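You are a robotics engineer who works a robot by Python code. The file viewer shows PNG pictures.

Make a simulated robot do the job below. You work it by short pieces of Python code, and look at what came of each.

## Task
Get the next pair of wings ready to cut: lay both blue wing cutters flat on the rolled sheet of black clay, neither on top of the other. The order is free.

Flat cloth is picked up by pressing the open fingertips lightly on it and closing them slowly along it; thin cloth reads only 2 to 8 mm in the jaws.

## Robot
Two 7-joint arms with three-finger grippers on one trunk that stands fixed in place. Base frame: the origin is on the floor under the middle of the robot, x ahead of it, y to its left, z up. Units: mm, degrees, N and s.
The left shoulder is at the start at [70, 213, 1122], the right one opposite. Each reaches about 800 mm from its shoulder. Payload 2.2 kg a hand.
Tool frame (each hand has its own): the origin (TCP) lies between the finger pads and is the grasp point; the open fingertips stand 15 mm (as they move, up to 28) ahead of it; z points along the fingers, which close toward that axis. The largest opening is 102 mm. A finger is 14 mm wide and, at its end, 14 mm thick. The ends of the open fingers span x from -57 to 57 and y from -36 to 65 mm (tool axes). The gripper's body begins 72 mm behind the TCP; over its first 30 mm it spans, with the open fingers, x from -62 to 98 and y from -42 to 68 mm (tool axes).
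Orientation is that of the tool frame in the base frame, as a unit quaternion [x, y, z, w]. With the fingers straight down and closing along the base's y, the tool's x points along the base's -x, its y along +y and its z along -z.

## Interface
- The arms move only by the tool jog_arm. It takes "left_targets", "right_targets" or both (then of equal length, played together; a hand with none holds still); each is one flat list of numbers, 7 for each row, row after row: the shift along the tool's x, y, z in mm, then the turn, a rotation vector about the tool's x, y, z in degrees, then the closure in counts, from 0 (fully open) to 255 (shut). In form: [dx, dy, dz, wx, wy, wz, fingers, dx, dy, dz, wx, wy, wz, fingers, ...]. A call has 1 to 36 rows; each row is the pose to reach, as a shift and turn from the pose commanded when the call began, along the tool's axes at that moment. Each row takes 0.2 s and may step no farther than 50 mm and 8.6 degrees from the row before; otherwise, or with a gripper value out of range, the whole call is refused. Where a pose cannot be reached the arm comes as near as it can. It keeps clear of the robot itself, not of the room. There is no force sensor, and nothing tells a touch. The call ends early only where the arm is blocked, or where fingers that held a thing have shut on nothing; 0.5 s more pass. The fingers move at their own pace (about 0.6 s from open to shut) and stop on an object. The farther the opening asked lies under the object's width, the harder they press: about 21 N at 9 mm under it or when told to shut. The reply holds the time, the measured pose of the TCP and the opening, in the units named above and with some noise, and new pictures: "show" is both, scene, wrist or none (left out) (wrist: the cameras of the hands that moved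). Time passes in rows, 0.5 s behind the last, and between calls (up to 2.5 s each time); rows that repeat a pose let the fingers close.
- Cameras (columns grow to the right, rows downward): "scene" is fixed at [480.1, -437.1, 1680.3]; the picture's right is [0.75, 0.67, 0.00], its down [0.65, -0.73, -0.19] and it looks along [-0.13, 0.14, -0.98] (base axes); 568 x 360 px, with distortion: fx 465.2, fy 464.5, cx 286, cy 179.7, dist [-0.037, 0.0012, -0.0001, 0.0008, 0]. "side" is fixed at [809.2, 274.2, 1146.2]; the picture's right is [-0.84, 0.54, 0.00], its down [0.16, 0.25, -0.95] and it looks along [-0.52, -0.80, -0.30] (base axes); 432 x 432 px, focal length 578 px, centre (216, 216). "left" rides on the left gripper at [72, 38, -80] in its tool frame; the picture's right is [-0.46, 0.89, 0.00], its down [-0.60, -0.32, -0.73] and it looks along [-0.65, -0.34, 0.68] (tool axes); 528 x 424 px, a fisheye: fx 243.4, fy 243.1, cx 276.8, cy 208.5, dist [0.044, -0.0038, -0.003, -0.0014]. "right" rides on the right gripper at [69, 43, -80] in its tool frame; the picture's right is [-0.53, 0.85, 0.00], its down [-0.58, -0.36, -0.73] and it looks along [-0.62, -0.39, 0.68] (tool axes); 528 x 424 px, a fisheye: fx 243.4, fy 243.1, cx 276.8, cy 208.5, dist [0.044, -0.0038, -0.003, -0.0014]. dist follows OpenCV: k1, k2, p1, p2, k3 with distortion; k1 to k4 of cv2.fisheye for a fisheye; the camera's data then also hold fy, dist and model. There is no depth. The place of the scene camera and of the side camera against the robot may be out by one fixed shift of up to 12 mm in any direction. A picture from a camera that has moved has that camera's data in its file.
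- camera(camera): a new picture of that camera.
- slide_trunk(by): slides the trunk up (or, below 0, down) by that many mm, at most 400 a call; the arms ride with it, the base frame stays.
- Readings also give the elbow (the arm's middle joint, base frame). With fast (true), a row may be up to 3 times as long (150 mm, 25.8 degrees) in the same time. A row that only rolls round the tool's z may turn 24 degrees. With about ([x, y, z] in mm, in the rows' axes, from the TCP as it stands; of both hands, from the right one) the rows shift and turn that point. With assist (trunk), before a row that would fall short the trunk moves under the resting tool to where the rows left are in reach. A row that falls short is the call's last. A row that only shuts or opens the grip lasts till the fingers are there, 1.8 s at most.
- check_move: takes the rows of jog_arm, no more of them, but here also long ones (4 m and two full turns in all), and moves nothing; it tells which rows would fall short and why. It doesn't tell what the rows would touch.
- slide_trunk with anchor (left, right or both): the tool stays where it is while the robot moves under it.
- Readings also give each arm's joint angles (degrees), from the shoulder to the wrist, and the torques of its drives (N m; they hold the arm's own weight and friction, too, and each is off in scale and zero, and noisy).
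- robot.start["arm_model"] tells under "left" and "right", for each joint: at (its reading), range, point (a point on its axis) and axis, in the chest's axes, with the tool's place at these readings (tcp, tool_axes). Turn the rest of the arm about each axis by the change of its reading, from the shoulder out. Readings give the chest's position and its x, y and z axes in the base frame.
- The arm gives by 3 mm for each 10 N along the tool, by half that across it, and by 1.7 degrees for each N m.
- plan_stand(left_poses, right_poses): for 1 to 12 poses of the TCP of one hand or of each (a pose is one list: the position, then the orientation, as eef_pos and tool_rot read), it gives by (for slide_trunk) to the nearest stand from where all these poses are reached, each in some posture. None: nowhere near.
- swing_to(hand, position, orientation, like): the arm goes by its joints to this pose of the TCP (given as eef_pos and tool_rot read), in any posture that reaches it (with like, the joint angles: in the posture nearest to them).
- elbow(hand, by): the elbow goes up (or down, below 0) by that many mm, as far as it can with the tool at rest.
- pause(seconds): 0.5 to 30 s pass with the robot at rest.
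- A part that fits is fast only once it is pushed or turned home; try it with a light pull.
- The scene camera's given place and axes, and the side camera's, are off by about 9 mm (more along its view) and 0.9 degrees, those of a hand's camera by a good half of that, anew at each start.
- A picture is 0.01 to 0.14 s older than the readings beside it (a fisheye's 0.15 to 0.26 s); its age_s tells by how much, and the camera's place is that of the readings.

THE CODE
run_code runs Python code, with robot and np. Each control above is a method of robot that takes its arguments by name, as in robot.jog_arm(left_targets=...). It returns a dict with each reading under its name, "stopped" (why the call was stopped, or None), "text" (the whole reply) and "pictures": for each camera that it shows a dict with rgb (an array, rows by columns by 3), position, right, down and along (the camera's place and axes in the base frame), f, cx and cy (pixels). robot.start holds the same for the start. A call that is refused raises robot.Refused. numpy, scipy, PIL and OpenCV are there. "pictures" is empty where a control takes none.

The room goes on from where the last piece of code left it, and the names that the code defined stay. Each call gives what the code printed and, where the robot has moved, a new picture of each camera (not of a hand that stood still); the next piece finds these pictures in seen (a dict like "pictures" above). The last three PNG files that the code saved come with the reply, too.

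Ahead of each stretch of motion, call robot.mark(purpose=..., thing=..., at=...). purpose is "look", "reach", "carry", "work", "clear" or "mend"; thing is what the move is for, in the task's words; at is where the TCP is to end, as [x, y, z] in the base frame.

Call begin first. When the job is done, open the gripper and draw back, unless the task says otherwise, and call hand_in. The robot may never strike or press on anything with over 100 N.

Request:
begin()

```text
The code runs in /workdir/runs/start0.
clock: 0.0
left_eef_pos: [437.4, -31.3, 1044.0]
left_tool_rot: [-0.001, 1.0, 0.0, 0.0]
left_grip_width: 99.8
left_joint angles: [94.6, 6.7, -69.8, 86.7, 93.7, -110.9, 81.5]
left_joint torques: [15.99, 0.66, 7.32, 0.39, 0.01, -0.03, 0.04]
left_elbow: [373.5, 222.1, 1157.8]
right_eef_pos: [324.6, -365.5, 964.3]
right_tool_rot: [0.0, 1.0, 0.0, 0.0]
right_grip_width: 99.5
right_joint angles: [9.7, 107.7, -7.7, 128.9, 105.2, -81.1, 34.9]
right_joint torques: [5.85, 10.01, 5.51, -0.57, -0.06, 0.02, -0.02]
right_elbow: [80.3, -504.8, 1213.9]
trunk travel left (down, up): [-659.0, 281.0]
chest position: [1.3, 0.4, 1122.3]
chest axes: [[1.0, 0.0, 0.0], [0.0, 1.0, 0.0], [0.0, 0.0, 1.0]]
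at 0 s; pictures: scene, right, left, side
```

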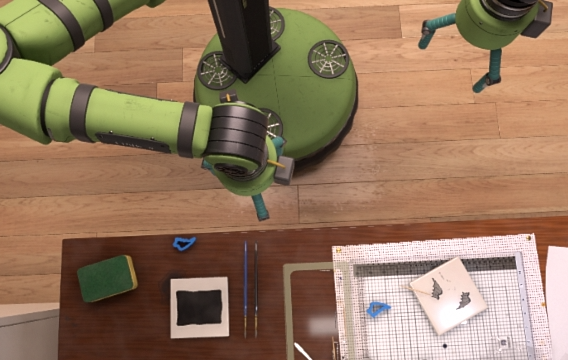

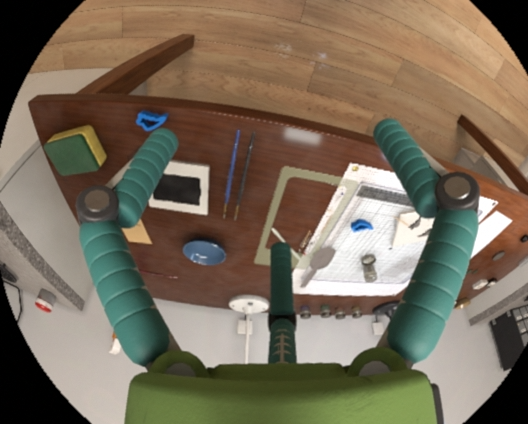

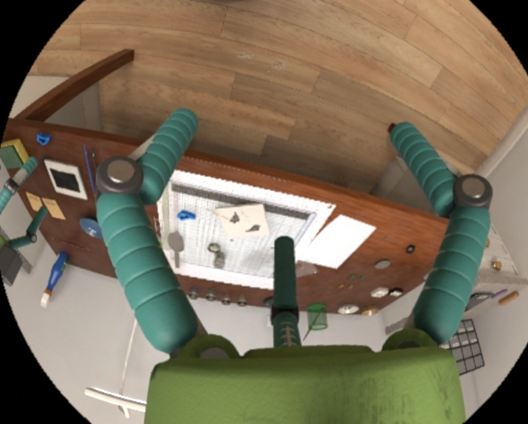

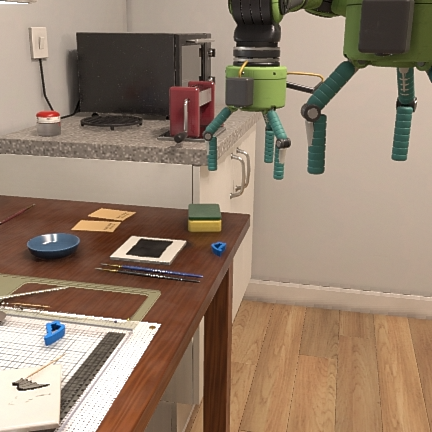

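```python
import cv2, numpy as np
from PIL import Image
S=robot.start
print(S.keys())
for k,p in S['pictures'].items():
    print(k,{a:b for a,b in p.items() if a!='rgb'})
print(S['arm_model'])
def crop(p,box,s,name):
    im=Image.fromarray(p['rgb']).crop(box); im=im.resize((im.width*s,im.height*s),Image.BICUBIC); im.save(name)
P=S['pictures']
crop(P['scene'],(130,220,430,360),4,'a.png')
crop(P['side'],(0,190,260,380),4,'b.png')
crop(P['right'],(100,80,420,290),4,'c.png')
```

```text
dict_keys(['stopped', 'text', 'clock', 'left_eef_pos', 'left_tool_rot', 'left_grip_width', 'left_joint angles', 'left_joint torques', 'left_elbow', 'right_eef_pos', 'right_tool_rot', 'right_grip_width', 'right_joint angles', 'right_joint torques', 'right_elbow', 'trunk travel left (down, up)', 'chest position', 'chest axes', 'pictures', 'arm_model'])
scene {'position': array([ 480.1, -437.1, 1680.3]), 'right': array([0.7453, 0.6667, 0.    ]), 'down': array([ 0.6544, -0.7316, -0.1913]), 'along': array([-0.1275,  0.1426, -0.9815]), 'f': 465.2, 'cx': 286.0, 'cy': 179.7, 'fy': 464.5, 'dist': array([-0.037 ,  0.0012, -0.0001,  0.0008,  0.    ]), 'model': 'radial', 'age_s': 0.041}
right {'position': array([ 256.1, -322.6, 1046.2]), 'right': array([ 0.5341,  0.8454, -0.001 ]), 'down': array([ 0.5778, -0.3642,  0.7304]), 'along': array([ 0.6171, -0.3907, -0.683 ]), 'f': 243.4, 'cx': 276.8, 'cy': 208.5, 'fy': 243.1, 'dist': array([ 0.044 , -0.0038, -0.003 , -0.0014]), 'model': 'fisheye', 'age_s': 0.223}
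left {'position': array([ 365.2,    6.3, 1123. ]), 'right': array([ 0.4649,  0.8853, -0.0014]), 'down': array([ 0.6043, -0.3162,  0.7314]), 'along': array([ 0.6471, -0.3409, -0.682 ]), 'f': 243.4, 'cx': 276.8, 'cy': 208.5, 'fy': 243.1, 'dist': array([ 0.044 , -0.0038, -0.003 , -0.0014]), 'model': 'fisheye', 'age_s': 0.209}
side {'position': array([ 809.2,  274.2, 1146.2]), 'right': array([-0.8402,  0.5423,  0.    ]), 'down': array([ 0.1644,  0.2548, -0.9529]), 'along': array([-0.5167, -0.8007, -0.3032]), 'f': 578.5, 'cx': 216.0, 'cy': 216.0, 'age_s': 0.025}
{'left': {'at': [94.61, 6.7, -69.84, 86.74, 93.66, -110.87, 81.52], 'range': [[-66.0, 170.0], [-23.0, 147.0], [-147.0, 147.0], [2.0, 144.0], [-164.0, 164.0], [-115.0, 115.0], [-172.0, 172.0]], 'point': [[70.0, 146.2, 0.0], [70.0, 213.3, 0.0], [159.6, 223.8, 7.2], [370.9, 221.7, 34.2], [411.5, 144.2, 67.6], [437.5, -30.7, 135.1], [437.5, -30.7, 80.1]], 'axis': [[0.0, -1.0, 0.0], [-0.0803, 0.0, 0.9968], [-0.99, -0.1167, -0.0798], [0.1155, -0.3422, -0.9325], [-0.1377, 0.9242, -0.3563], [-0.9891, -0.1474, 0.0], [0.0, 0.0, 1.0]], 'slides': [False, False, False, False, False, False, False], 'tcp': [437.5, -30.8, -78.4], 'tool_axes': [[-1.0, 0.0, 0.0], [0.0, 1.0, 0.0], [0.0, 0.0, -1.0]]}, 'right': {'at': [9.75, 107.69, -7.71, 128.86, 105.23, -81.06, 34.94], 'range': [[-66.0, 170.0], [-23.0, 147.0], [-147.0, 147.0], [2.0, 144.0], [-164.0, 164.0], [-115.0, 115.0], [-172.0, 172.0]], 'point': [[70.0, -146.2, 0.0], [70.0, -213.3, 0.0], [65.4, -299.5, 27.1], [83.2, -501.8, 91.5], [172.1, -473.4, 85.1], [325.4, -366.3, 55.7], [325.4, -366.3, 0.7]], 'axis': [[0.0, -1.0, 0.0], [-0.9856, 0.0, -0.1693], [-0.0515, -0.9527, 0.2995], [-0.0275, 0.3012, 0.9532], [0.8096, 0.566, -0.1554], [0.573, -0.8196, 0.0], [0.0, 0.0, -1.0]], 'slides': [False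, False, False, False, False, False, False], 'tcp': [325.4, -366.3, -157.8], 'tool_axes': [[-1.0, -0.0003, 0.0], [-0.0003, 1.0, 0.0], [0.0, 0.0, -1.0]]}}
at 0 s; pictures: a.png, b.png, c.png
```

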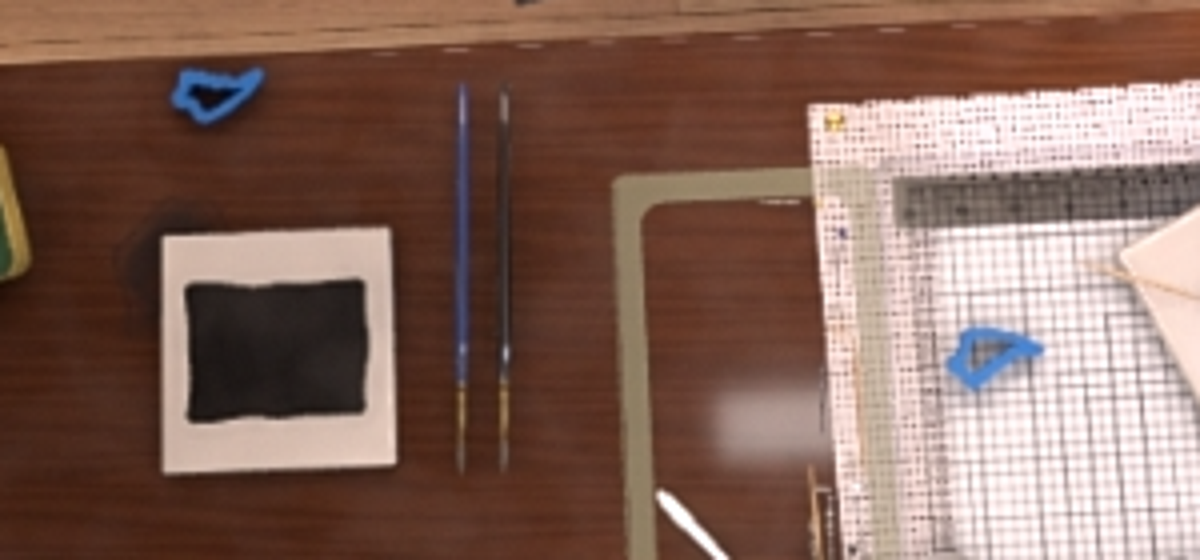

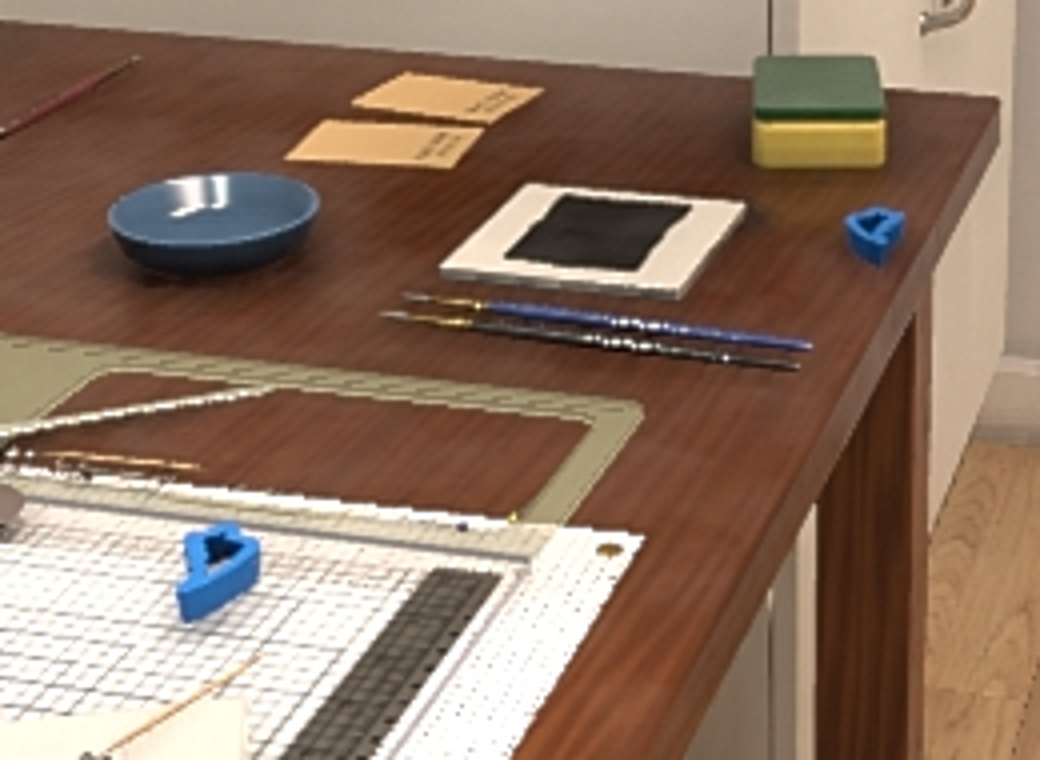

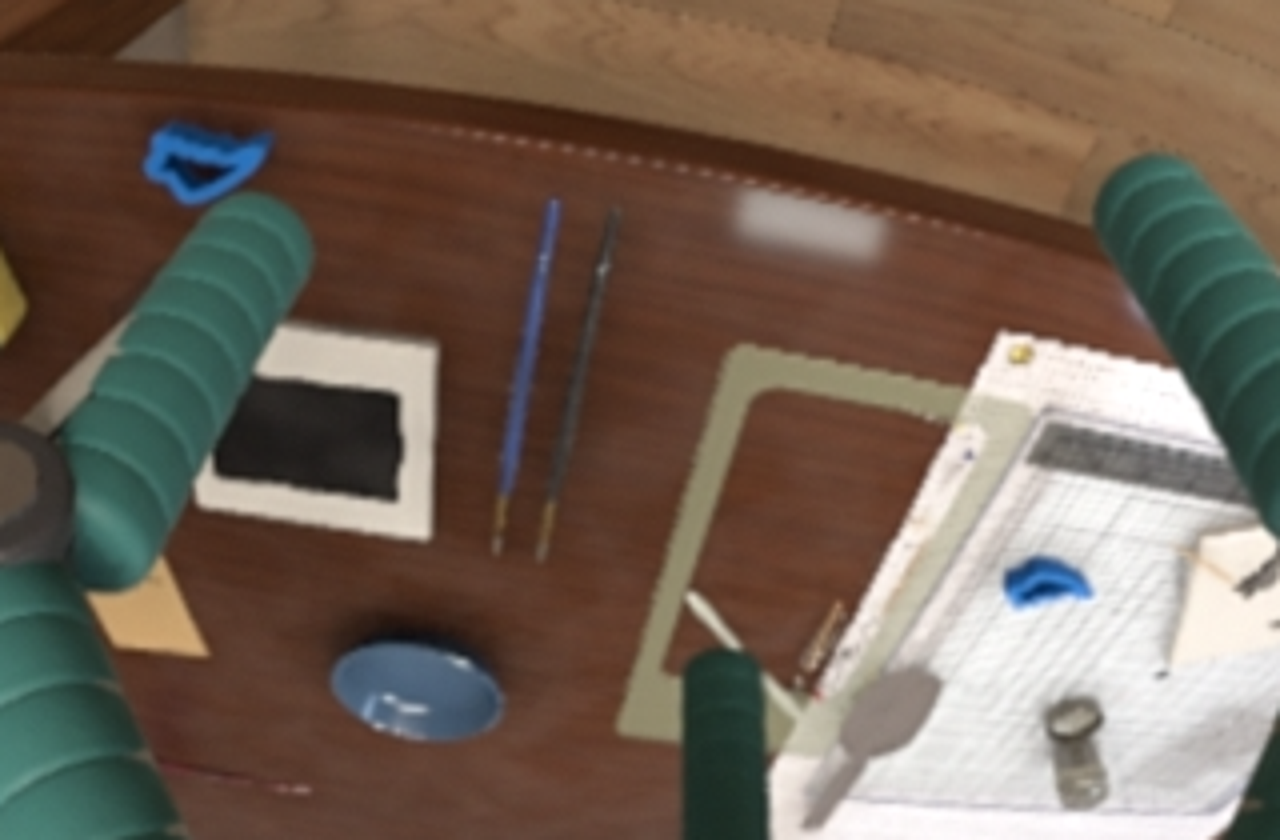

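```python
from scipy.spatial.transform import Rotation as Rot
def ray(p,uv):
    uv=np.array(uv,float).reshape(-1,1,2)
    K=np.array([[p['f'],0,p['cx']],[0,p.get('fy',p['f']),p['cy']],[0,0,1]])
    m=p.get('model')
    if m=='fisheye': n=cv2.fisheye.undistortPoints(uv,K,np.array(p['dist'],float))
    elif m=='radial': n=cv2.undistortPoints(uv,K,np.array(p['dist'],float))
    else: n=cv2.undistortPoints(uv,K,None)
    n=n.reshape(-1,2)
    d=n[:,:1]*p['right']+n[:,1:]*p['down']+p['along']
    d/=np.linalg.norm(d,axis=1,keepdims=True)
    return d if len(d)>1 else d[0]
def proj(p,X):
    X=np.array(X,float).reshape(-1,3)-p['position']
    c=np.stack([X@p['right'],X@p['down'],X@p['along']],1)
    m=p.get('model'); fx=p['f']; fy=p.get('fy',fx)
    if m=='fisheye':
        r=np.hypot(c[:,0],c[:,1])+1e-12; t=np.arctan2(r,c[:,2]); k=p['dist']
        td=t*(1+k[0]*t**2+k[1]*t**4+k[2]*t**6+k[3]*t**8)
        return np.stack([fx*td*c[:,0]/r+p['cx'],fy*td*c[:,1]/r+p['cy']],1)
    x=c[:,0]/c[:,2];y=c[:,1]/c[:,2]
    if m=='radial':
        k1,k2,p1,p2,k3=p['dist']; r2=x*x+y*y; s=1+k1*r2+k2*r2**2+k3*r2**3
        x,y=x*s+2*p1*x*y+p2*(r2+2*x*x), y*s+p1*(r2+2*y*y)+2*p2*x*y
    return np.stack([fx*x+p['cx'],fy*y+p['cy']],1)
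def tri(obs):
    A=np.zeros((3,3));b=np.zeros(3)
    for p,uv in obs:
        d=ray(p,uv);M=np.eye(3)-np.outer(d,d);A+=M;b+=M@p['position']
    X=np.linalg.solve(A,b)
    return X.round(1),[(proj(p,X)[0]-uv).round(1) for p,uv in obs]
def onz(p,uv,z):
    d=ray(p,uv); return p['position']+d*((z-p['position'][2])/d[...,2:3])
def ortho(p,c,z,half=60,s=6):
    # picture: up = +x, left = +y
    g=(np.arange(int(2*half*s))+.5)/s-half
    V,U=np.meshgrid(g,g,indexing='ij')
    X=np.stack([c[0]-V,c[1]-U,np.full_like(U,z)],-1)
    uv=proj(p,X).reshape(X.shape[0],X.shape[1],2).astype(np.float32)
    return cv2.remap(p['rgb'],uv[...,0],uv[...,1],cv2.INTER_CUBIC)
a=lambda u,v:(130+u/4-.5,220+v/4-.5)
b=lambda u,v:(u/4-.5,190+v/4-.5)
c=lambda u,v:(100+u/4-.5,80+v/4-.5)
sc,sd,rt,lf=P['scene'],P['side'],P['right'],P['left']
pts={'tile NL':[(sc,a(391,228)),(sd,b(682,292)),(rt,c(439,347))],
'tile FL':[(sc,a(397,464)),(sd,b(441,267)),(rt,c(431,540))],
'tile FR':[(sc,a(164,473)),(sd,b(529,184)),(rt,c(195,506))],
'tile NR':[(sc,a(162,237)),(sd,b(746,202))],
'pin':[(sc,a(834,122)),(sd,b(609,550)),(rt,c(1020,354))],
'matcorner':[(sc,a(809,105)),(sd,b(645,536)),(rt,c(1001,331))],
'A tip':[(sc,a(263,71)),(sd,b(882,243)),(rt,c(271,140))],
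'B tip':[(sc,a(1043,349)),(sd,b(180,594)),(rt,c(1093,597))],
'green':[(sc,a(614,179)),(sd,b(645,405)),(rt,c(735,344))]}
for k,o in pts.items(): print(k,tri(o), tri(o[:2])[0])
crop(sc,(165,228,205,258),20,'a.png');crop(sc,(358,295,398,325),20,'b.png');crop(lf,(0,110,280,290),4,'c.png')
```

```text
tile NL (array([ 390.5, -520.5,  771.8]), [array([-5. , -5.2]), array([-1.4,  4.7]), array([2.6, 7.8])]) [ 398.4 -516.8  782.7]
tile FL (array([ 466.7, -598.7,  772.4]), [array([-5.4, -5.3]), array([-2.3,  5.1]), array([2. , 6.4])]) [ 473.2 -593.4  784.9]
tile FR (array([ 388.5, -675.6,  773.4]), [array([-5.4, -5. ]), array([-1.5,  3.9]), array([2.9, 5.7])]) [ 396.5 -669.1  784.6]
tile NR (array([ 322. , -593.1,  783.7]), [array([-1. , -3.1]), array([-3.4,  0.3])]) [ 322.  -593.1  783.7]
pin (array([ 514.6, -341.8,  767. ]), [array([-6.2, -4.9]), array([-1.6,  7.7]), array([2.4, 9.4])]) [ 522.  -339.1  781.2]
matcorner (array([ 500.2, -344. ,  767.3]), [array([-6.3, -4.8]), array([-1.6,  7.4]), array([2.7, 9.4])]) [ 507.9 -340.9  781.3]
A tip (array([ 295.4, -506.1,  779.4]), [array([-4.2, -4.9]), array([0.9, 4. ]), array([ 3.1, 10.3])]) [ 305.1 -504.2  788.8]
B tip (array([ 654.2, -357.6,  785.6]), [array([-6.6, -6. ]), array([-5.2,  8.7]), array([0.9, 7.4])]) [ 657.7 -355.9  799.8]
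green (array([ 453.4, -432.3,  768.5]), [array([-5.6, -5.3]), array([-1.1,  6.5]), array([2.4, 9.7])]) [ 461.6 -429.3  782. ]
at 0 s; pictures: a.png, b.png, c.png
```

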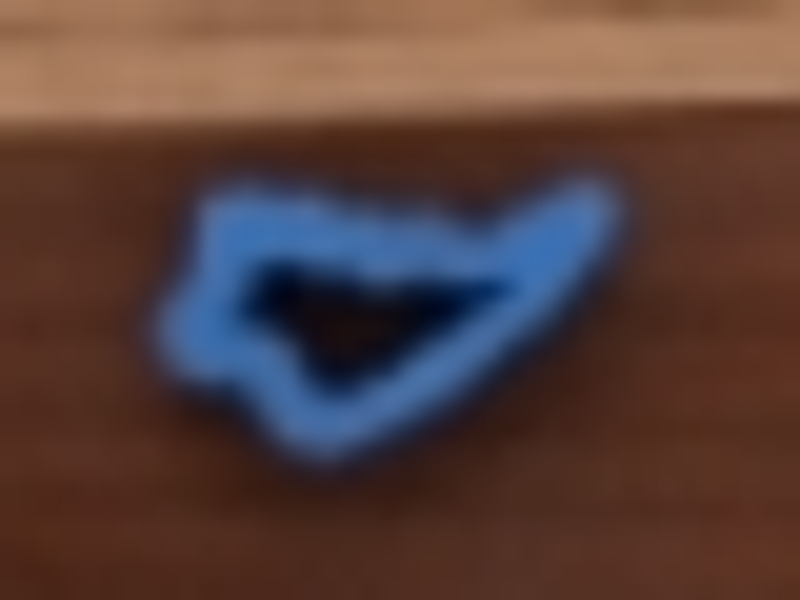

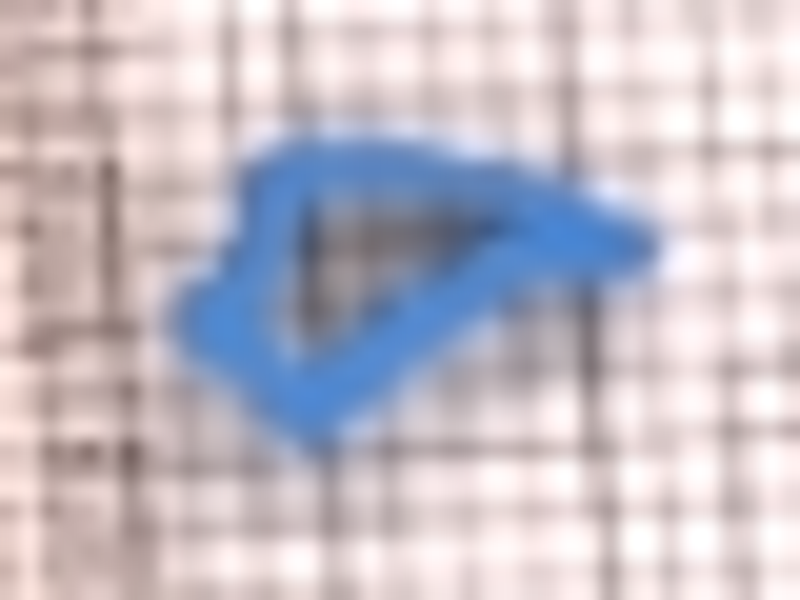

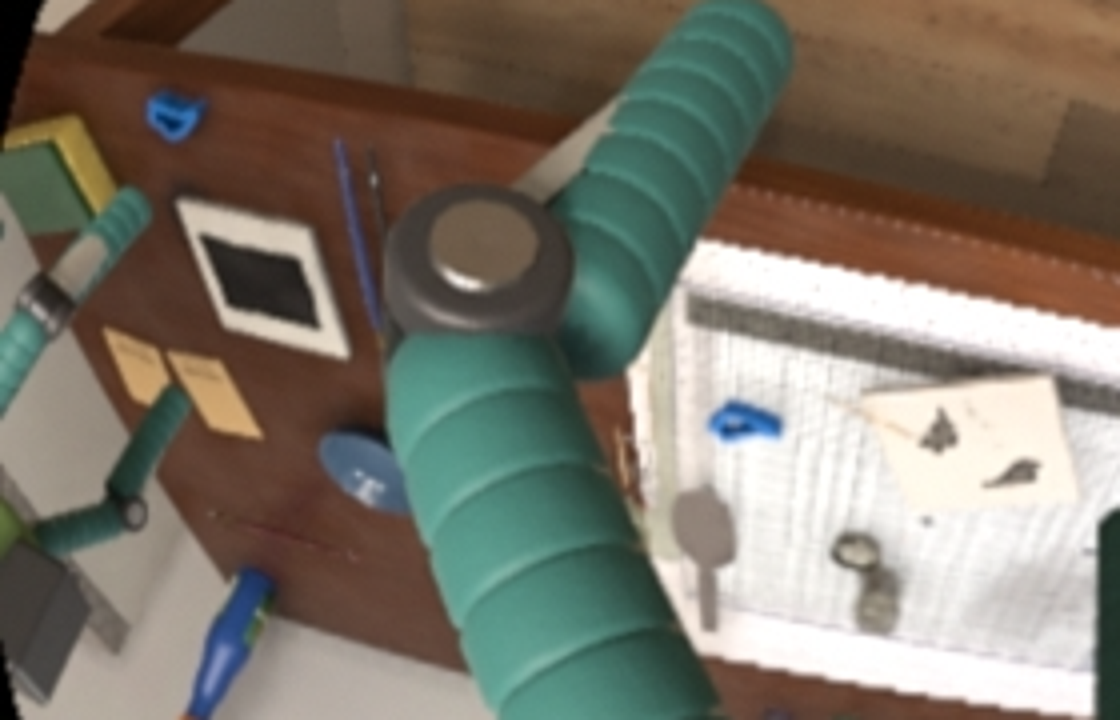

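```python
crop(rt,(60,100,500,400),3,'a.png');crop(sd,(190,40,432,200),6,'b.png');crop(sc,(180,0,568,240),4,'c.png')
```

```text
at 0 s; pictures: a.png, b.png, c.png
```

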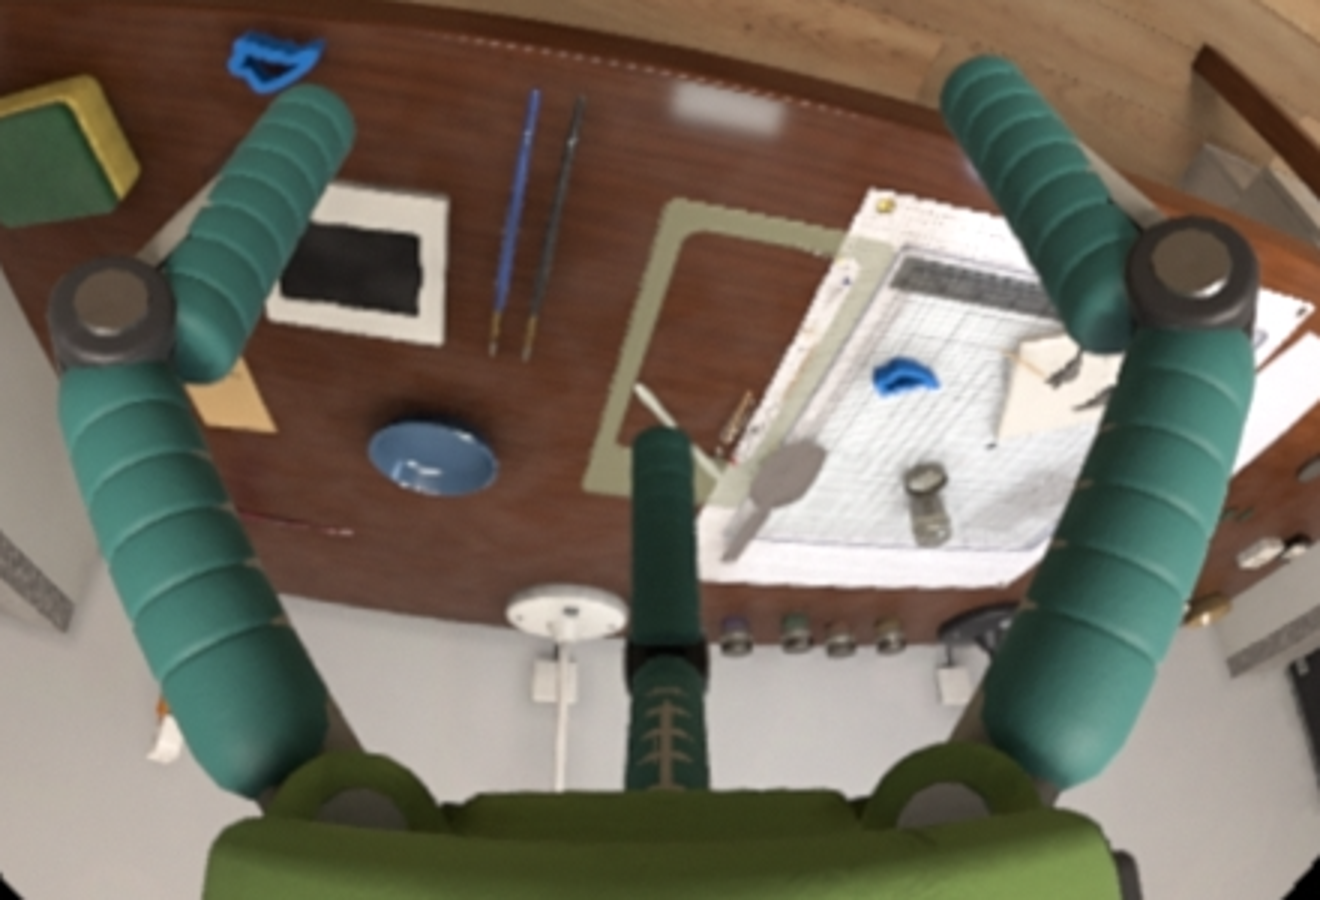

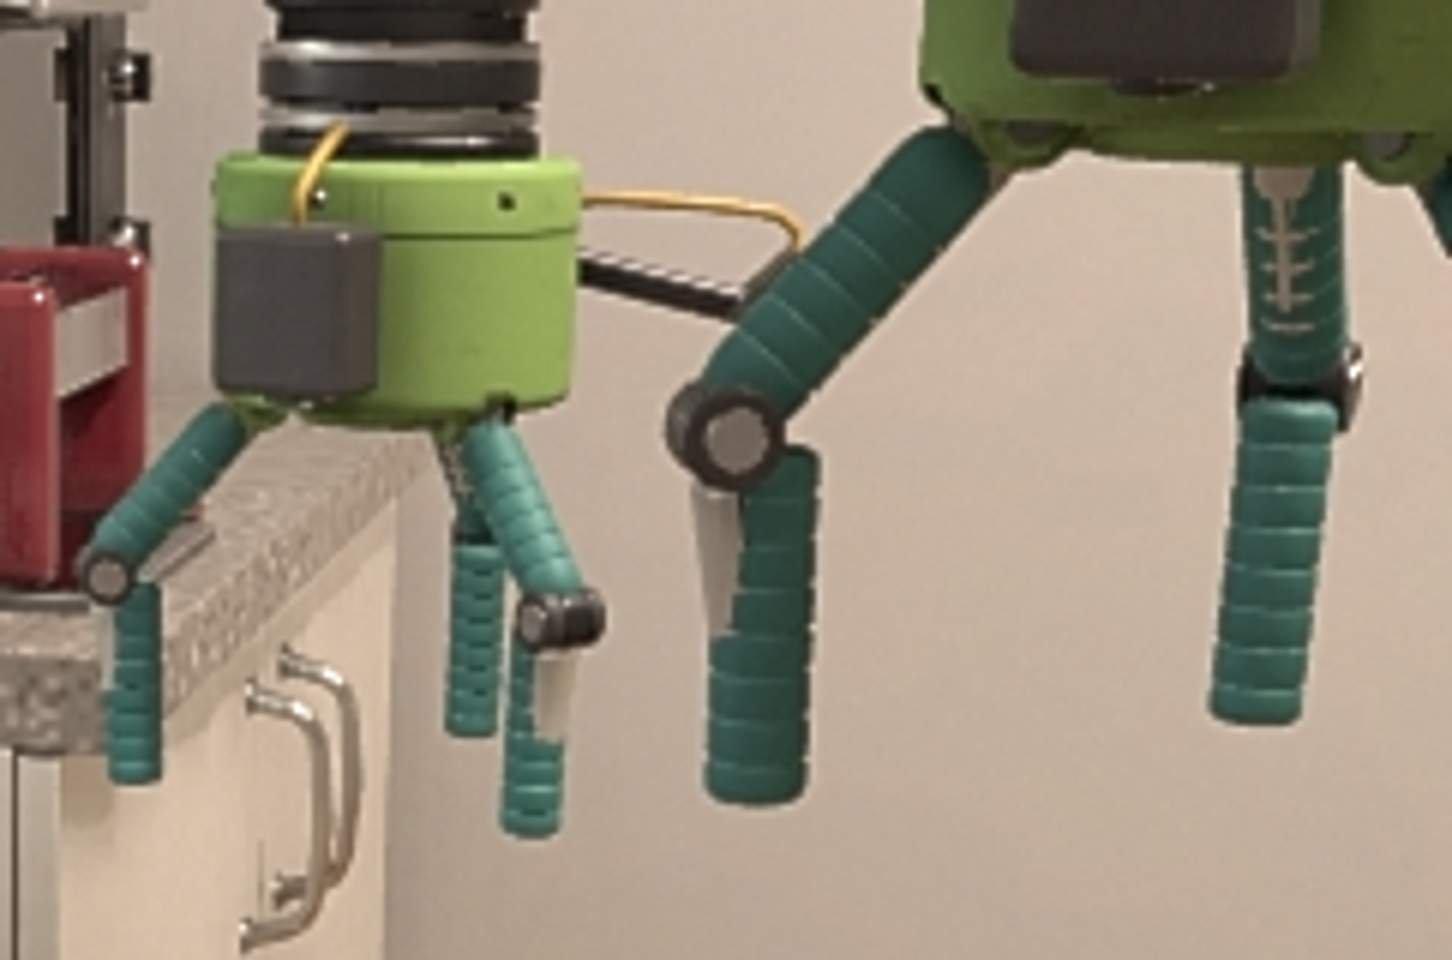

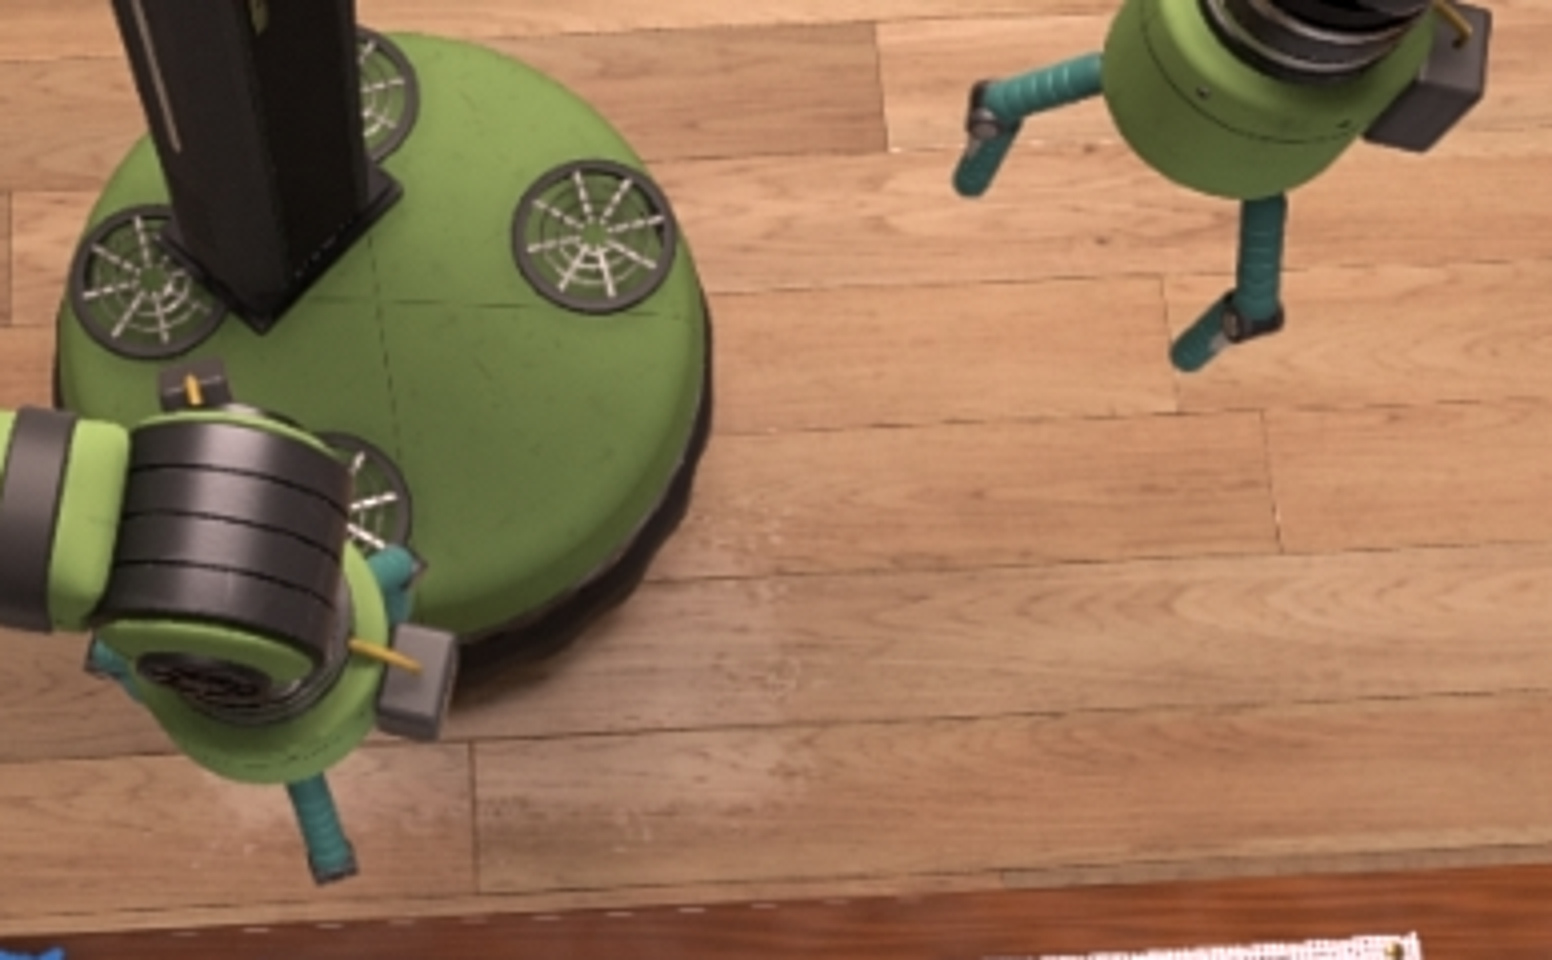

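```python
from scipy.optimize import least_squares
def pose(r,h='right'): return np.array(r[h+'_eef_pos'],float),Rot.from_quat(r[h+'_tool_rot']).as_matrix()
def adj(p,x):
    q=dict(p);M=np.stack([p['right'],p['down'],p['along']],1)
    q['position']=p['position']+M@x[:3]
    M=M@Rot.from_rotvec(np.radians(x[3:])).as_matrix()
    q['right'],q['down'],q['along']=M.T
    return q
def tip(r,h,ang,rad=57,z=15.5):
    t,R=pose(r,h);return t+R@np.array([rad*np.cos(np.radians(ang)),rad*np.sin(np.radians(ang)),z])
for h in ('right','left'):
    for ang in (90,210,330):
        X=tip(S,h,ang);print(h,ang,[(k,proj(P[k],X)[0].round(1)) for k in P])
def cv(o,s): return lambda u,v:(o[0]+u/s-.5,o[1]+v/s-.5)
d=cv((0,110),4);a2=cv((60,100),3);b2=cv((190,40),6);c2=cv((180,0),4)
print([b2(*x) for x in [(134,779),(471,733),(531,832),(755,796),(1255,718)]])
print([c2(*x) for x in [(970,180),(1187,355)]]);print([a2(*x) for x in [(312,118),(980,87),(661,445)]]); print(d(138,198),d(180,393))
```

```text
right 90 [('scene', array([267.5, 145.4])), ('right', array([381.5, 129.5])), ('left', array([ 32.1, 165.4])), ('side', array([283.9, 186.2]))]
right 210 [('scene', array([254.2, 204.2])), ('right', array([280.7, 241.7])), ('left', array([ 43. , 211.5])), ('side', array([218.3, 178.1]))]
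right 330 [('scene', array([209.3, 163.8])), ('right', array([171.4, 136.8])), ('left', array([ -2.1, 169.7])), ('side', array([273.3, 169.5]))]
left 90 [('scene', array([465.4,  23.1])), ('right', array([656. , 174.5])), ('left', array([385.5, 140.8])), ('side', array([456.9, 199.3]))]
left 210 [('scene', array([457.4,  81.7])), ('right', array([630.8, 233.7])), ('left', array([274.2, 245.3])), ('side', array([326.6, 184.1]))]
left 330 [('scene', array([406.1,  41.1])), ('right', array([655.2, 166.7])), ('left', array([171.9, 133.3])), ('side', array([407.8, 169.1]))]
[(211.83333333333334, 169.33333333333334), (268.0, 161.66666666666669), (278.0, 178.16666666666666), (315.3333333333333, 172.16666666666666), (398.66666666666663, 159.16666666666669)]
[(422.0, 44.5), (476.25, 88.25)]
[(163.5, 138.83333333333334), (386.1666666666667, 128.5), (279.83333333333337, 247.83333333333334)]
(34.0, 159.0) (44.5, 207.75)
at 0 s; pictures: none, as the robot has not moved
```

```python
views={'sc':('scene',sc),'sd':('side',sd),'r0':('right',rt),'l0':('left',lf)}
obs={'tNL':[('sc',a(391,228)),('sd',b(682,292)),('r0',c(439,347)),('l0',d(312,227))],
'tFL':[('sc',a(397,464)),('sd',b(441,267)),('r0',c(431,540)),('l0',d(350,360))],
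'tFR':[('sc',a(164,473)),('sd',b(529,184)),('r0',c(195,506)),('l0',d(224,328))],
'tNR':[('sc',a(162,237)),('sd',b(746,202)),('l0',d(177,199))],
'pin':[('sc',a(834,122)),('sd',b(609,550)),('r0',c(1020,354))],
'matc':[('sc',a(809,105)),('sd',b(645,536)),('r0',c(1001,331))],
'Atip':[('sc',a(263,71)),('sd',b(882,243)),('r0',c(271,142))],
'Btip':[('sc',a(1043,349)),('sd',b(180,594)),('r0',c(1093,597)),('l0',d(781,434))],
'brush':[('sc',a(462,84)),('sd',b(813,346)),('r0',c(555,199)),('l0',d(337,140))],
'brushf':[('sc',a(462,382)),('sd',b(486,305)),('r0',c(505,495))],
'tool':[('sc',a(658,491)),('sd',b(276,390)),('r0',c(688,592))],
'card':[('sd',b(285,159)),('r0',c(208,657)),('l0',d(262,439))],
'tile2':[('sc',a(1120,256)),('sd',b(243,701)),('r0',c(1199,541)),('l0',d(862,396))],
}
known=[('sd',tip(S,'right',210),b2(134,779)),('sd',tip(S,'right',330),b2(471,733)),('sd',tip(S,'right',90),b2(531,832)),
('sd',tip(S,'left',210),b2(755,796)),('sd',tip(S,'left',330),b2(1255,718)),
('sc',tip(S,'left',330),c2(970,180)),('sc',tip(S,'left',210),c2(1187,355)),
('r0',tip(S,'right',330),a2(312,118)),('r0',tip(S,'right',90),a2(980,87)),('r0',tip(S,'right',210),a2(661,445)),
('l0',tip(S,'right',90),d(138,198)),('l0',tip(S,'right',210),d(180,393))]
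cams=['scene','side','right','left']
def BA(verbose=True):
    names=list(obs)
    X0=np.array([tri([(views[v][1],uv) for v,uv in obs[n]])[0] for n in names])
    sig={'scene':[9,9,12,.7,.7,.7],'side':[9,9,12,.7,.7,.7],'right':[3,3,4,.4,.4,.4],'left':[3,3,4,.4,.4,.4]}
    def un(x):
        C={k:x[6*i:6*i+6] for i,k in enumerate(cams)}
        return C,{v:adj(p,C[k]) for v,(k,p) in views.items()},dict(zip(names,x[24:].reshape(-1,3)))
    def f(x):
        C,V,X=un(x);r=[C[k]/sig[k] for k in cams]
        for n in names:
            for v,uv in obs[n]: r.append((proj(V[v],X[n])[0]-uv)/.6)
        for v,Y,uv in known: r.append((proj(V[v],Y)[0]-uv)/1.2)
        zs=np.array([X[k][2] for k in ('tNL','tFL','tFR','tNR')]);r.append((zs-zs.mean())/.3)
        return np.concatenate(r)
    s=least_squares(f,np.r_[np.zeros(24),X0.ravel()],loss='soft_l1',f_scale=2)
    C,V,X=un(s.x)
    if verbose:
        for k in C: print(k,C[k].round(2))
        for n in names: print(n,X[n].round(1),[(v,(proj(V[v],X[n])[0]-uv).round(1).tolist()) for v,uv in obs[n]])
        print([(v,(proj(V[v],Y)[0]-uv).round(1).tolist()) for v,Y,uv in known])
    return C,V,X
C,V,X=BA()
```

```text
scene [ -7.01 -11.7   30.77   0.19  -0.62  -0.21]
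side [ 6.47  8.56 -4.46 -0.31  0.18 -0.65]
right [-0.12 -2.21  6.   -0.04  0.33  0.44]
left [-6.13  5.09  1.17  0.06  0.19 -0.16]
tNL [ 381.1 -513.9  764.8] [('sc', [0.5, -0.5]), ('sd', [-0.5, -0.3]), ('r0', [-0.2, -0.2]), ('l0', [-0.5, 0.5])]
tFL [ 456.4 -590.6  764.9] [('sc', [0.1, -0.1]), ('sd', [-0.2, -0.1]), ('r0', [-0.2, 0.1]), ('l0', [0.0, -0.4])]
tFR [ 379.7 -666.9  764.9] [('sc', [-0.3, 0.2]), ('sd', [-0.2, -0.1]), ('r0', [0.3, -0.3]), ('l0', [0.3, -0.6])]
tNR [ 304.2 -591.   764.9] [('sc', [-0.0, 0.0]), ('sd', [0.2, 0.2]), ('l0', [-0.0, 0.3])]
pin [ 502.6 -338.8  759.5] [('sc', [-0.2, 0.1]), ('sd', [0.2, 0.2]), ('r0', [0.1, 0.3])]
matc [ 488.2 -340.9  759.8] [('sc', [-0.4, 0.1]), ('sd', [-0.0, 0.1]), ('r0', [0.3, 0.0])]
Atip [ 287.1 -501.4  770.4] [('sc', [0.7, -0.2]), ('sd', [0.4, 0.6]), ('r0', [-0.6, 0.6])]
Btip [ 640.4 -354.   777.1] [('sc', [0.1, 0.1]), ('sd', [0.2, 0.1]), ('r0', [-0.1, 0.0]), ('l0', [0.1, 0.3])]
brush [ 359.3 -443.6  761.6] [('sc', [-0.0, -0.1]), ('sd', [-0.4, -0.3]), ('r0', [-0.0, -0.3]), ('l0', [0.2, -0.0])]
brushf [ 454.4 -544.9  763.1] [('sc', [0.1, 0.6]), ('sd', [0.6, 0.0]), ('r0', [0.1, 0.0])]
tool [ 553.7 -520.   758.3] [('sc', [0.0, 0.1]), ('sd', [0.2, 0.1]), ('r0', [0.0, 0.1])]
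card [ 459.9 -776.8  759.2] [('sd', [0.0, -0.3]), ('r0', [-0.2, -0.1]), ('l0', [0.7, -0.1])]
tile2 [ 640.7 -297.5  770.2] [('sc', [-0.3, -0.1]), ('sd', [-0.3, 0.1]), ('r0', [0.6, 0.1]), ('l0', [-0.5, -0.2])]
[('sd', [0.6, -0.2]), ('sd', [-0.5, -0.1]), ('sd', [-0.7, -0.5]), ('sd', [1.0, -0.2]), ('sd', [-1.0, -0.1]), ('sc', [0.0, 0.2]), ('sc', [-0.2, -0.9]), ('r0', [0.5, -0.4]), ('r0', [-0.6, 0.8]), ('r0', [0.1, -1.8]), ('l0', [-0.3, 1.2]), ('l0', [-0.7, -0.1])]
at 0 s; pictures: none, as the robot has not moved
```

```python
def grid(im,c,half,s,step=10):
    im=np.ascontiguousarray(im).copy();o=im.copy()
    for x in range(int(np.ceil((c[0]-half)/step))*step,int(c[0]+half),step):
        v=int(round((c[0]-x+half)*s));cv2.line(o,(0,v),(im.shape[1],v),(255,255,0),1);cv2.putText(im,str(x),(0,v),0,.4,(0,255,0),1);cv2.putText(o,str(x),(0,v),0,.4,(0,255,0),1)
    for y in range(int(np.ceil((c[1]-half)/step))*step,int(c[1]+half),step):
        u=int(round((c[1]-y+half)*s));cv2.line(o,(u,0),(u,im.shape[0]),(255,255,0),1);cv2.putText(im,str(y),(u,10),0,.4,(0,255,0),1);cv2.putText(o,str(y),(u,10),0,.4,(0,255,0),1)
    return cv2.addWeighted(im,.7,o,.3,0)
def top(p,c,z,half,s): return grid(ortho(p,c,z,half,s),c,half,s)
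Image.fromarray(np.hstack([top(V[k],(278,-522),771,35,10) for k in('sc','r0')])).save('a.png')
Image.fromarray(np.hstack([top(V[k],(625,-372),777,35,10) for k in('sc','sd')])).save('b.png')
Image.fromarray(top(V['sc'],(370,-580),767,110,5)).save('c.png')
```

```text
at 0 s; pictures: a.png, b.png, c.png
```

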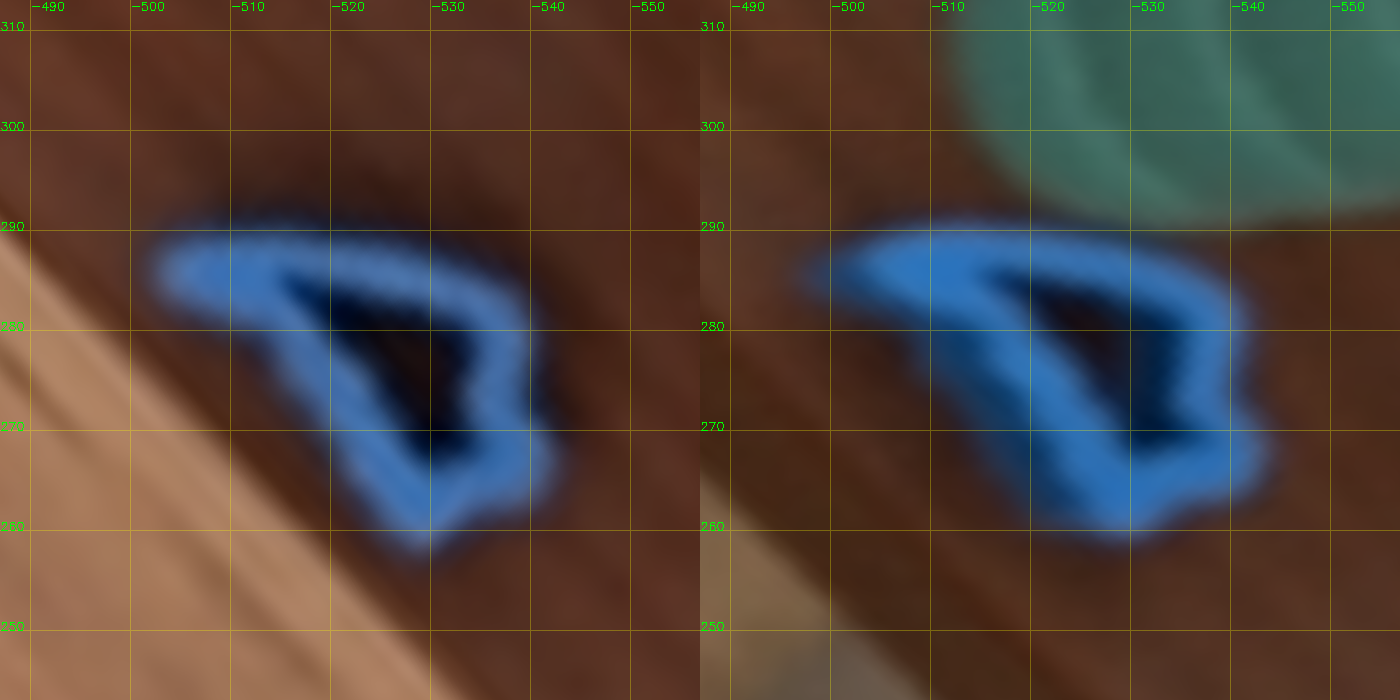

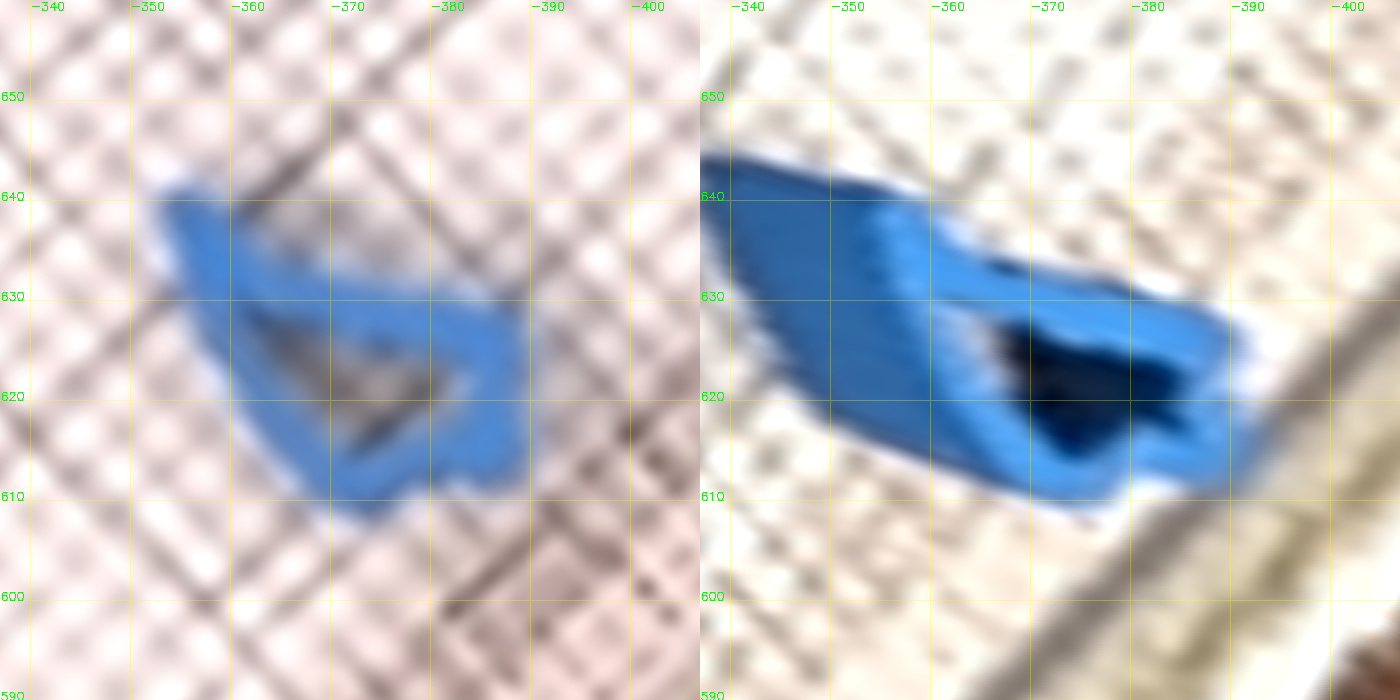

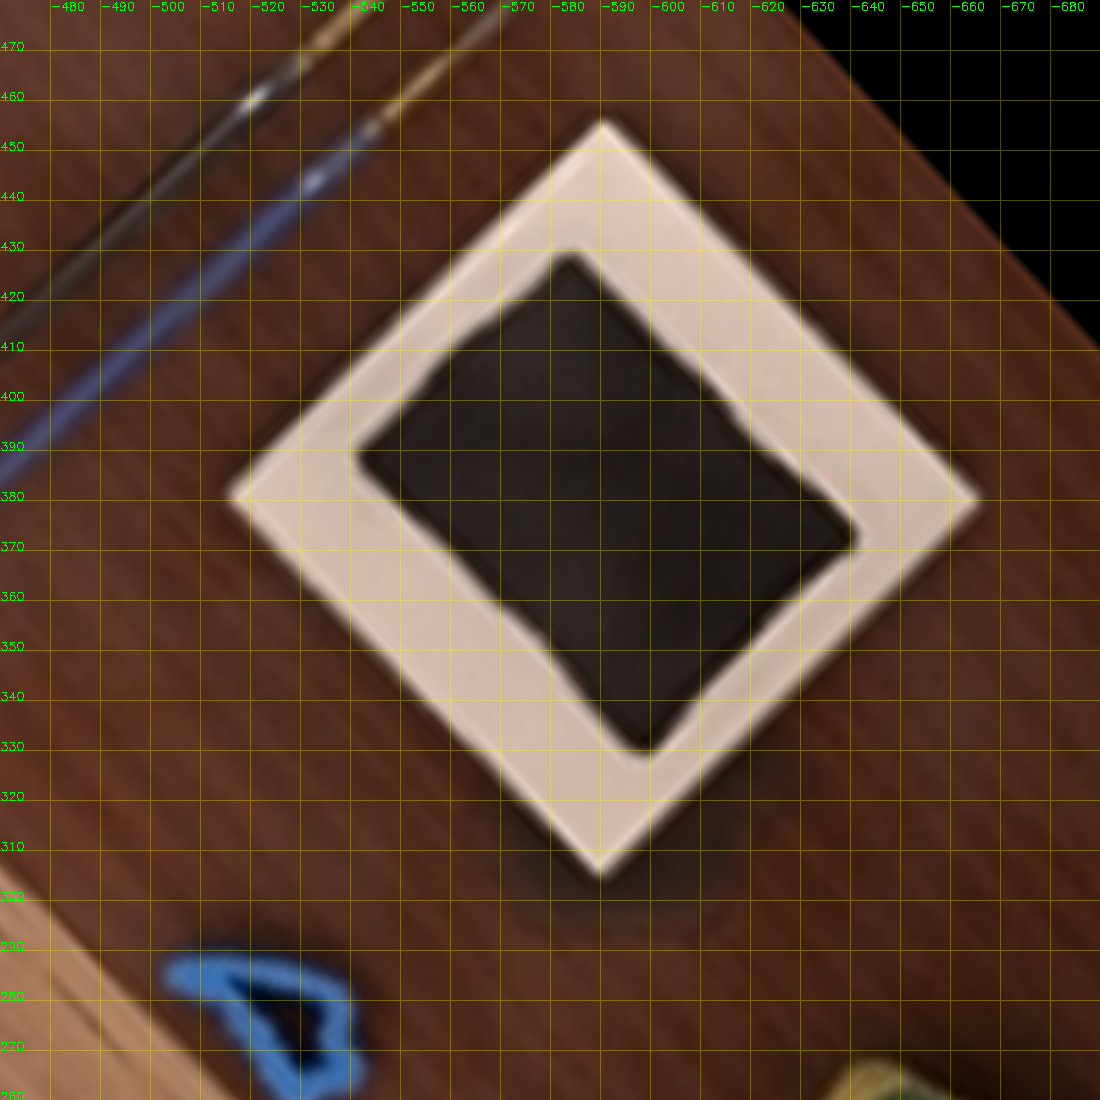

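```python
from scipy.spatial import ConvexHull
from scipy.optimize import minimize
PA=np.array([(286,-502),(289.3,-510),(289.3,-520),(287,-532),(283,-539.5),(279,-540.5),(273,-539.3),(270,-542.5),(265,-542.5),(262.5,-536),(259.5,-529),(266,-523),(275,-516.5),(281,-511),(283,-504)])
def sdist(poly,q):
    q=np.atleast_2d(q);A=poly;B=np.roll(poly,-1,0);e=B-A
    t=np.clip(((q[:,None]-A)*e).sum(-1)/(e*e).sum(-1),0,1)
    v=q[:,None]-(A+t[...,None]*e);D=np.linalg.norm(v,axis=-1);i=D.argmin(1);k=np.arange(len(q))
    cr=((A[:,1]>q[:,None,1])!=(B[:,1]>q[:,None,1]))&(q[:,None,0]<e[:,0]*(q[:,None,1]-A[:,1])/(e[:,1]+1e-12)+A[:,0])
    ins=cr.sum(1)%2==1
    return np.where(ins,-1,1)*D[k,i],v[k,i]/(D[k,i][:,None]+1e-9)
U=lambda a:np.stack([np.cos(np.radians(a)),np.sin(np.radians(a))],-1)
def grasp(poly,psi):
    u=U(np.array([90,210,330])+psi)
    s=least_squares(lambda x:sdist(poly,x[:2]+x[2]*u)[0]-7,np.r_[poly.mean(0),20])
    n=sdist(poly,s.x[:2]+s.x[2]*u)[1]
    return s.x,np.degrees(np.arcsin(u[:,0]*n[:,1]-u[:,1]*n[:,0]))
H=PA[ConvexHull(PA).vertices]
for psi in range(-60,61,8):
    g,an=grasp(PA,psi);g2,an2=grasp(H,psi);print(psi,g.round(1),an.round(),'|',g2.round(1),an2.round())
R0=np.diag([-1.,1,-1])
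def Ry(psi): return Rot.from_euler('z',psi,degrees=True).as_matrix()@R0
def Q(psi): return Rot.from_matrix(Ry(psi)).as_quat().tolist()
for ps in ([[276,-527,788]+Q(35),[394,-577,797]+Q(95),[622,-373,795]+Q(16),[366,-605,797]+Q(95)],):
    print(robot.plan_stand(right_poses=ps)['text'])
```

```text
-60 [ 279.  -527.5   20. ] [-30. -22.  -0.] | [ 278.7 -527.4   20.4] [-30. -13.  13.]
-52 [ 279.9 -526.2   20.8] [-38. -25.   6.] | [ 279.7 -526.    21.1] [-38. -21.   6.]
-44 [ 281.1 -524.3   21.7] [-35. -33.  19.] | [ 280.8 -524.2   22. ] [-32. -29.  18.]
-36 [ 281.6 -521.    21.5] [-32. -41.  38.] | [ 281.3 -521.    21.8] [-32. -37.  38.]
-28 [ 282.3 -517.1   21. ] [-33. -50.  34.] | [ 281.8 -517.1   21.5] [-29. -45.  30.]
-20 [ 281.1 -514.8   20.7] [  2. -57.  39.] | [ 280.3 -515.4   21.5] [  6. -53.  39.]
-12 [ 275.  -520.7   23.6] [ 46. -26.  14.] | [ 275.  -520.7   23.6] [ 46. -26.  14.]
-4 [ 273.9 -526.4   21.3] [78. -3.  6.] | [ 274.  -524.    22.4] [51. -4.  6.]
4 [ 273.5 -529.7   20. ] [ 39. -13.  -2.] | [ 273.6 -526.7   21.4] [ 43. -12.  -2.]
12 [ 273.1 -531.6   19.8] [ 24. -21. -10.] | [ 273.2 -529.2   20.8] [ 35. -20. -10.]
20 [ 273.2 -532.7   19.8] [ 16.  -0. -18.] | [ 273.  -531.3   20.7] [ 27.  -9. -14.]
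28 [ 274.1 -532.6   19.8] [ 8. 21. -9.] | [ 273.7 -531.9   20.4] [19. 14. -9.]
36 [ 275.2 -531.7   19.5] [ -0.  24. -17.] | [ 274.8 -531.2   20. ] [ 11.  24. -17.]
44 [ 276.4 -530.7   19.5] [ -8.  24. -25.] | [ 276.  -530.3   20. ] [  3.  20. -25.]
52 [ 278.5 -528.    19.2] [-16.  -3. -29.] | [ 277.6 -528.7   20.1] [ -5.  21. -32.]
60 [ 279.  -527.5   20. ] [-22.  -0. -30.] | [ 278.7 -527.4   20.4] [-13.  13. -30.]
by: None
at 0 s; pictures: scene, side
```

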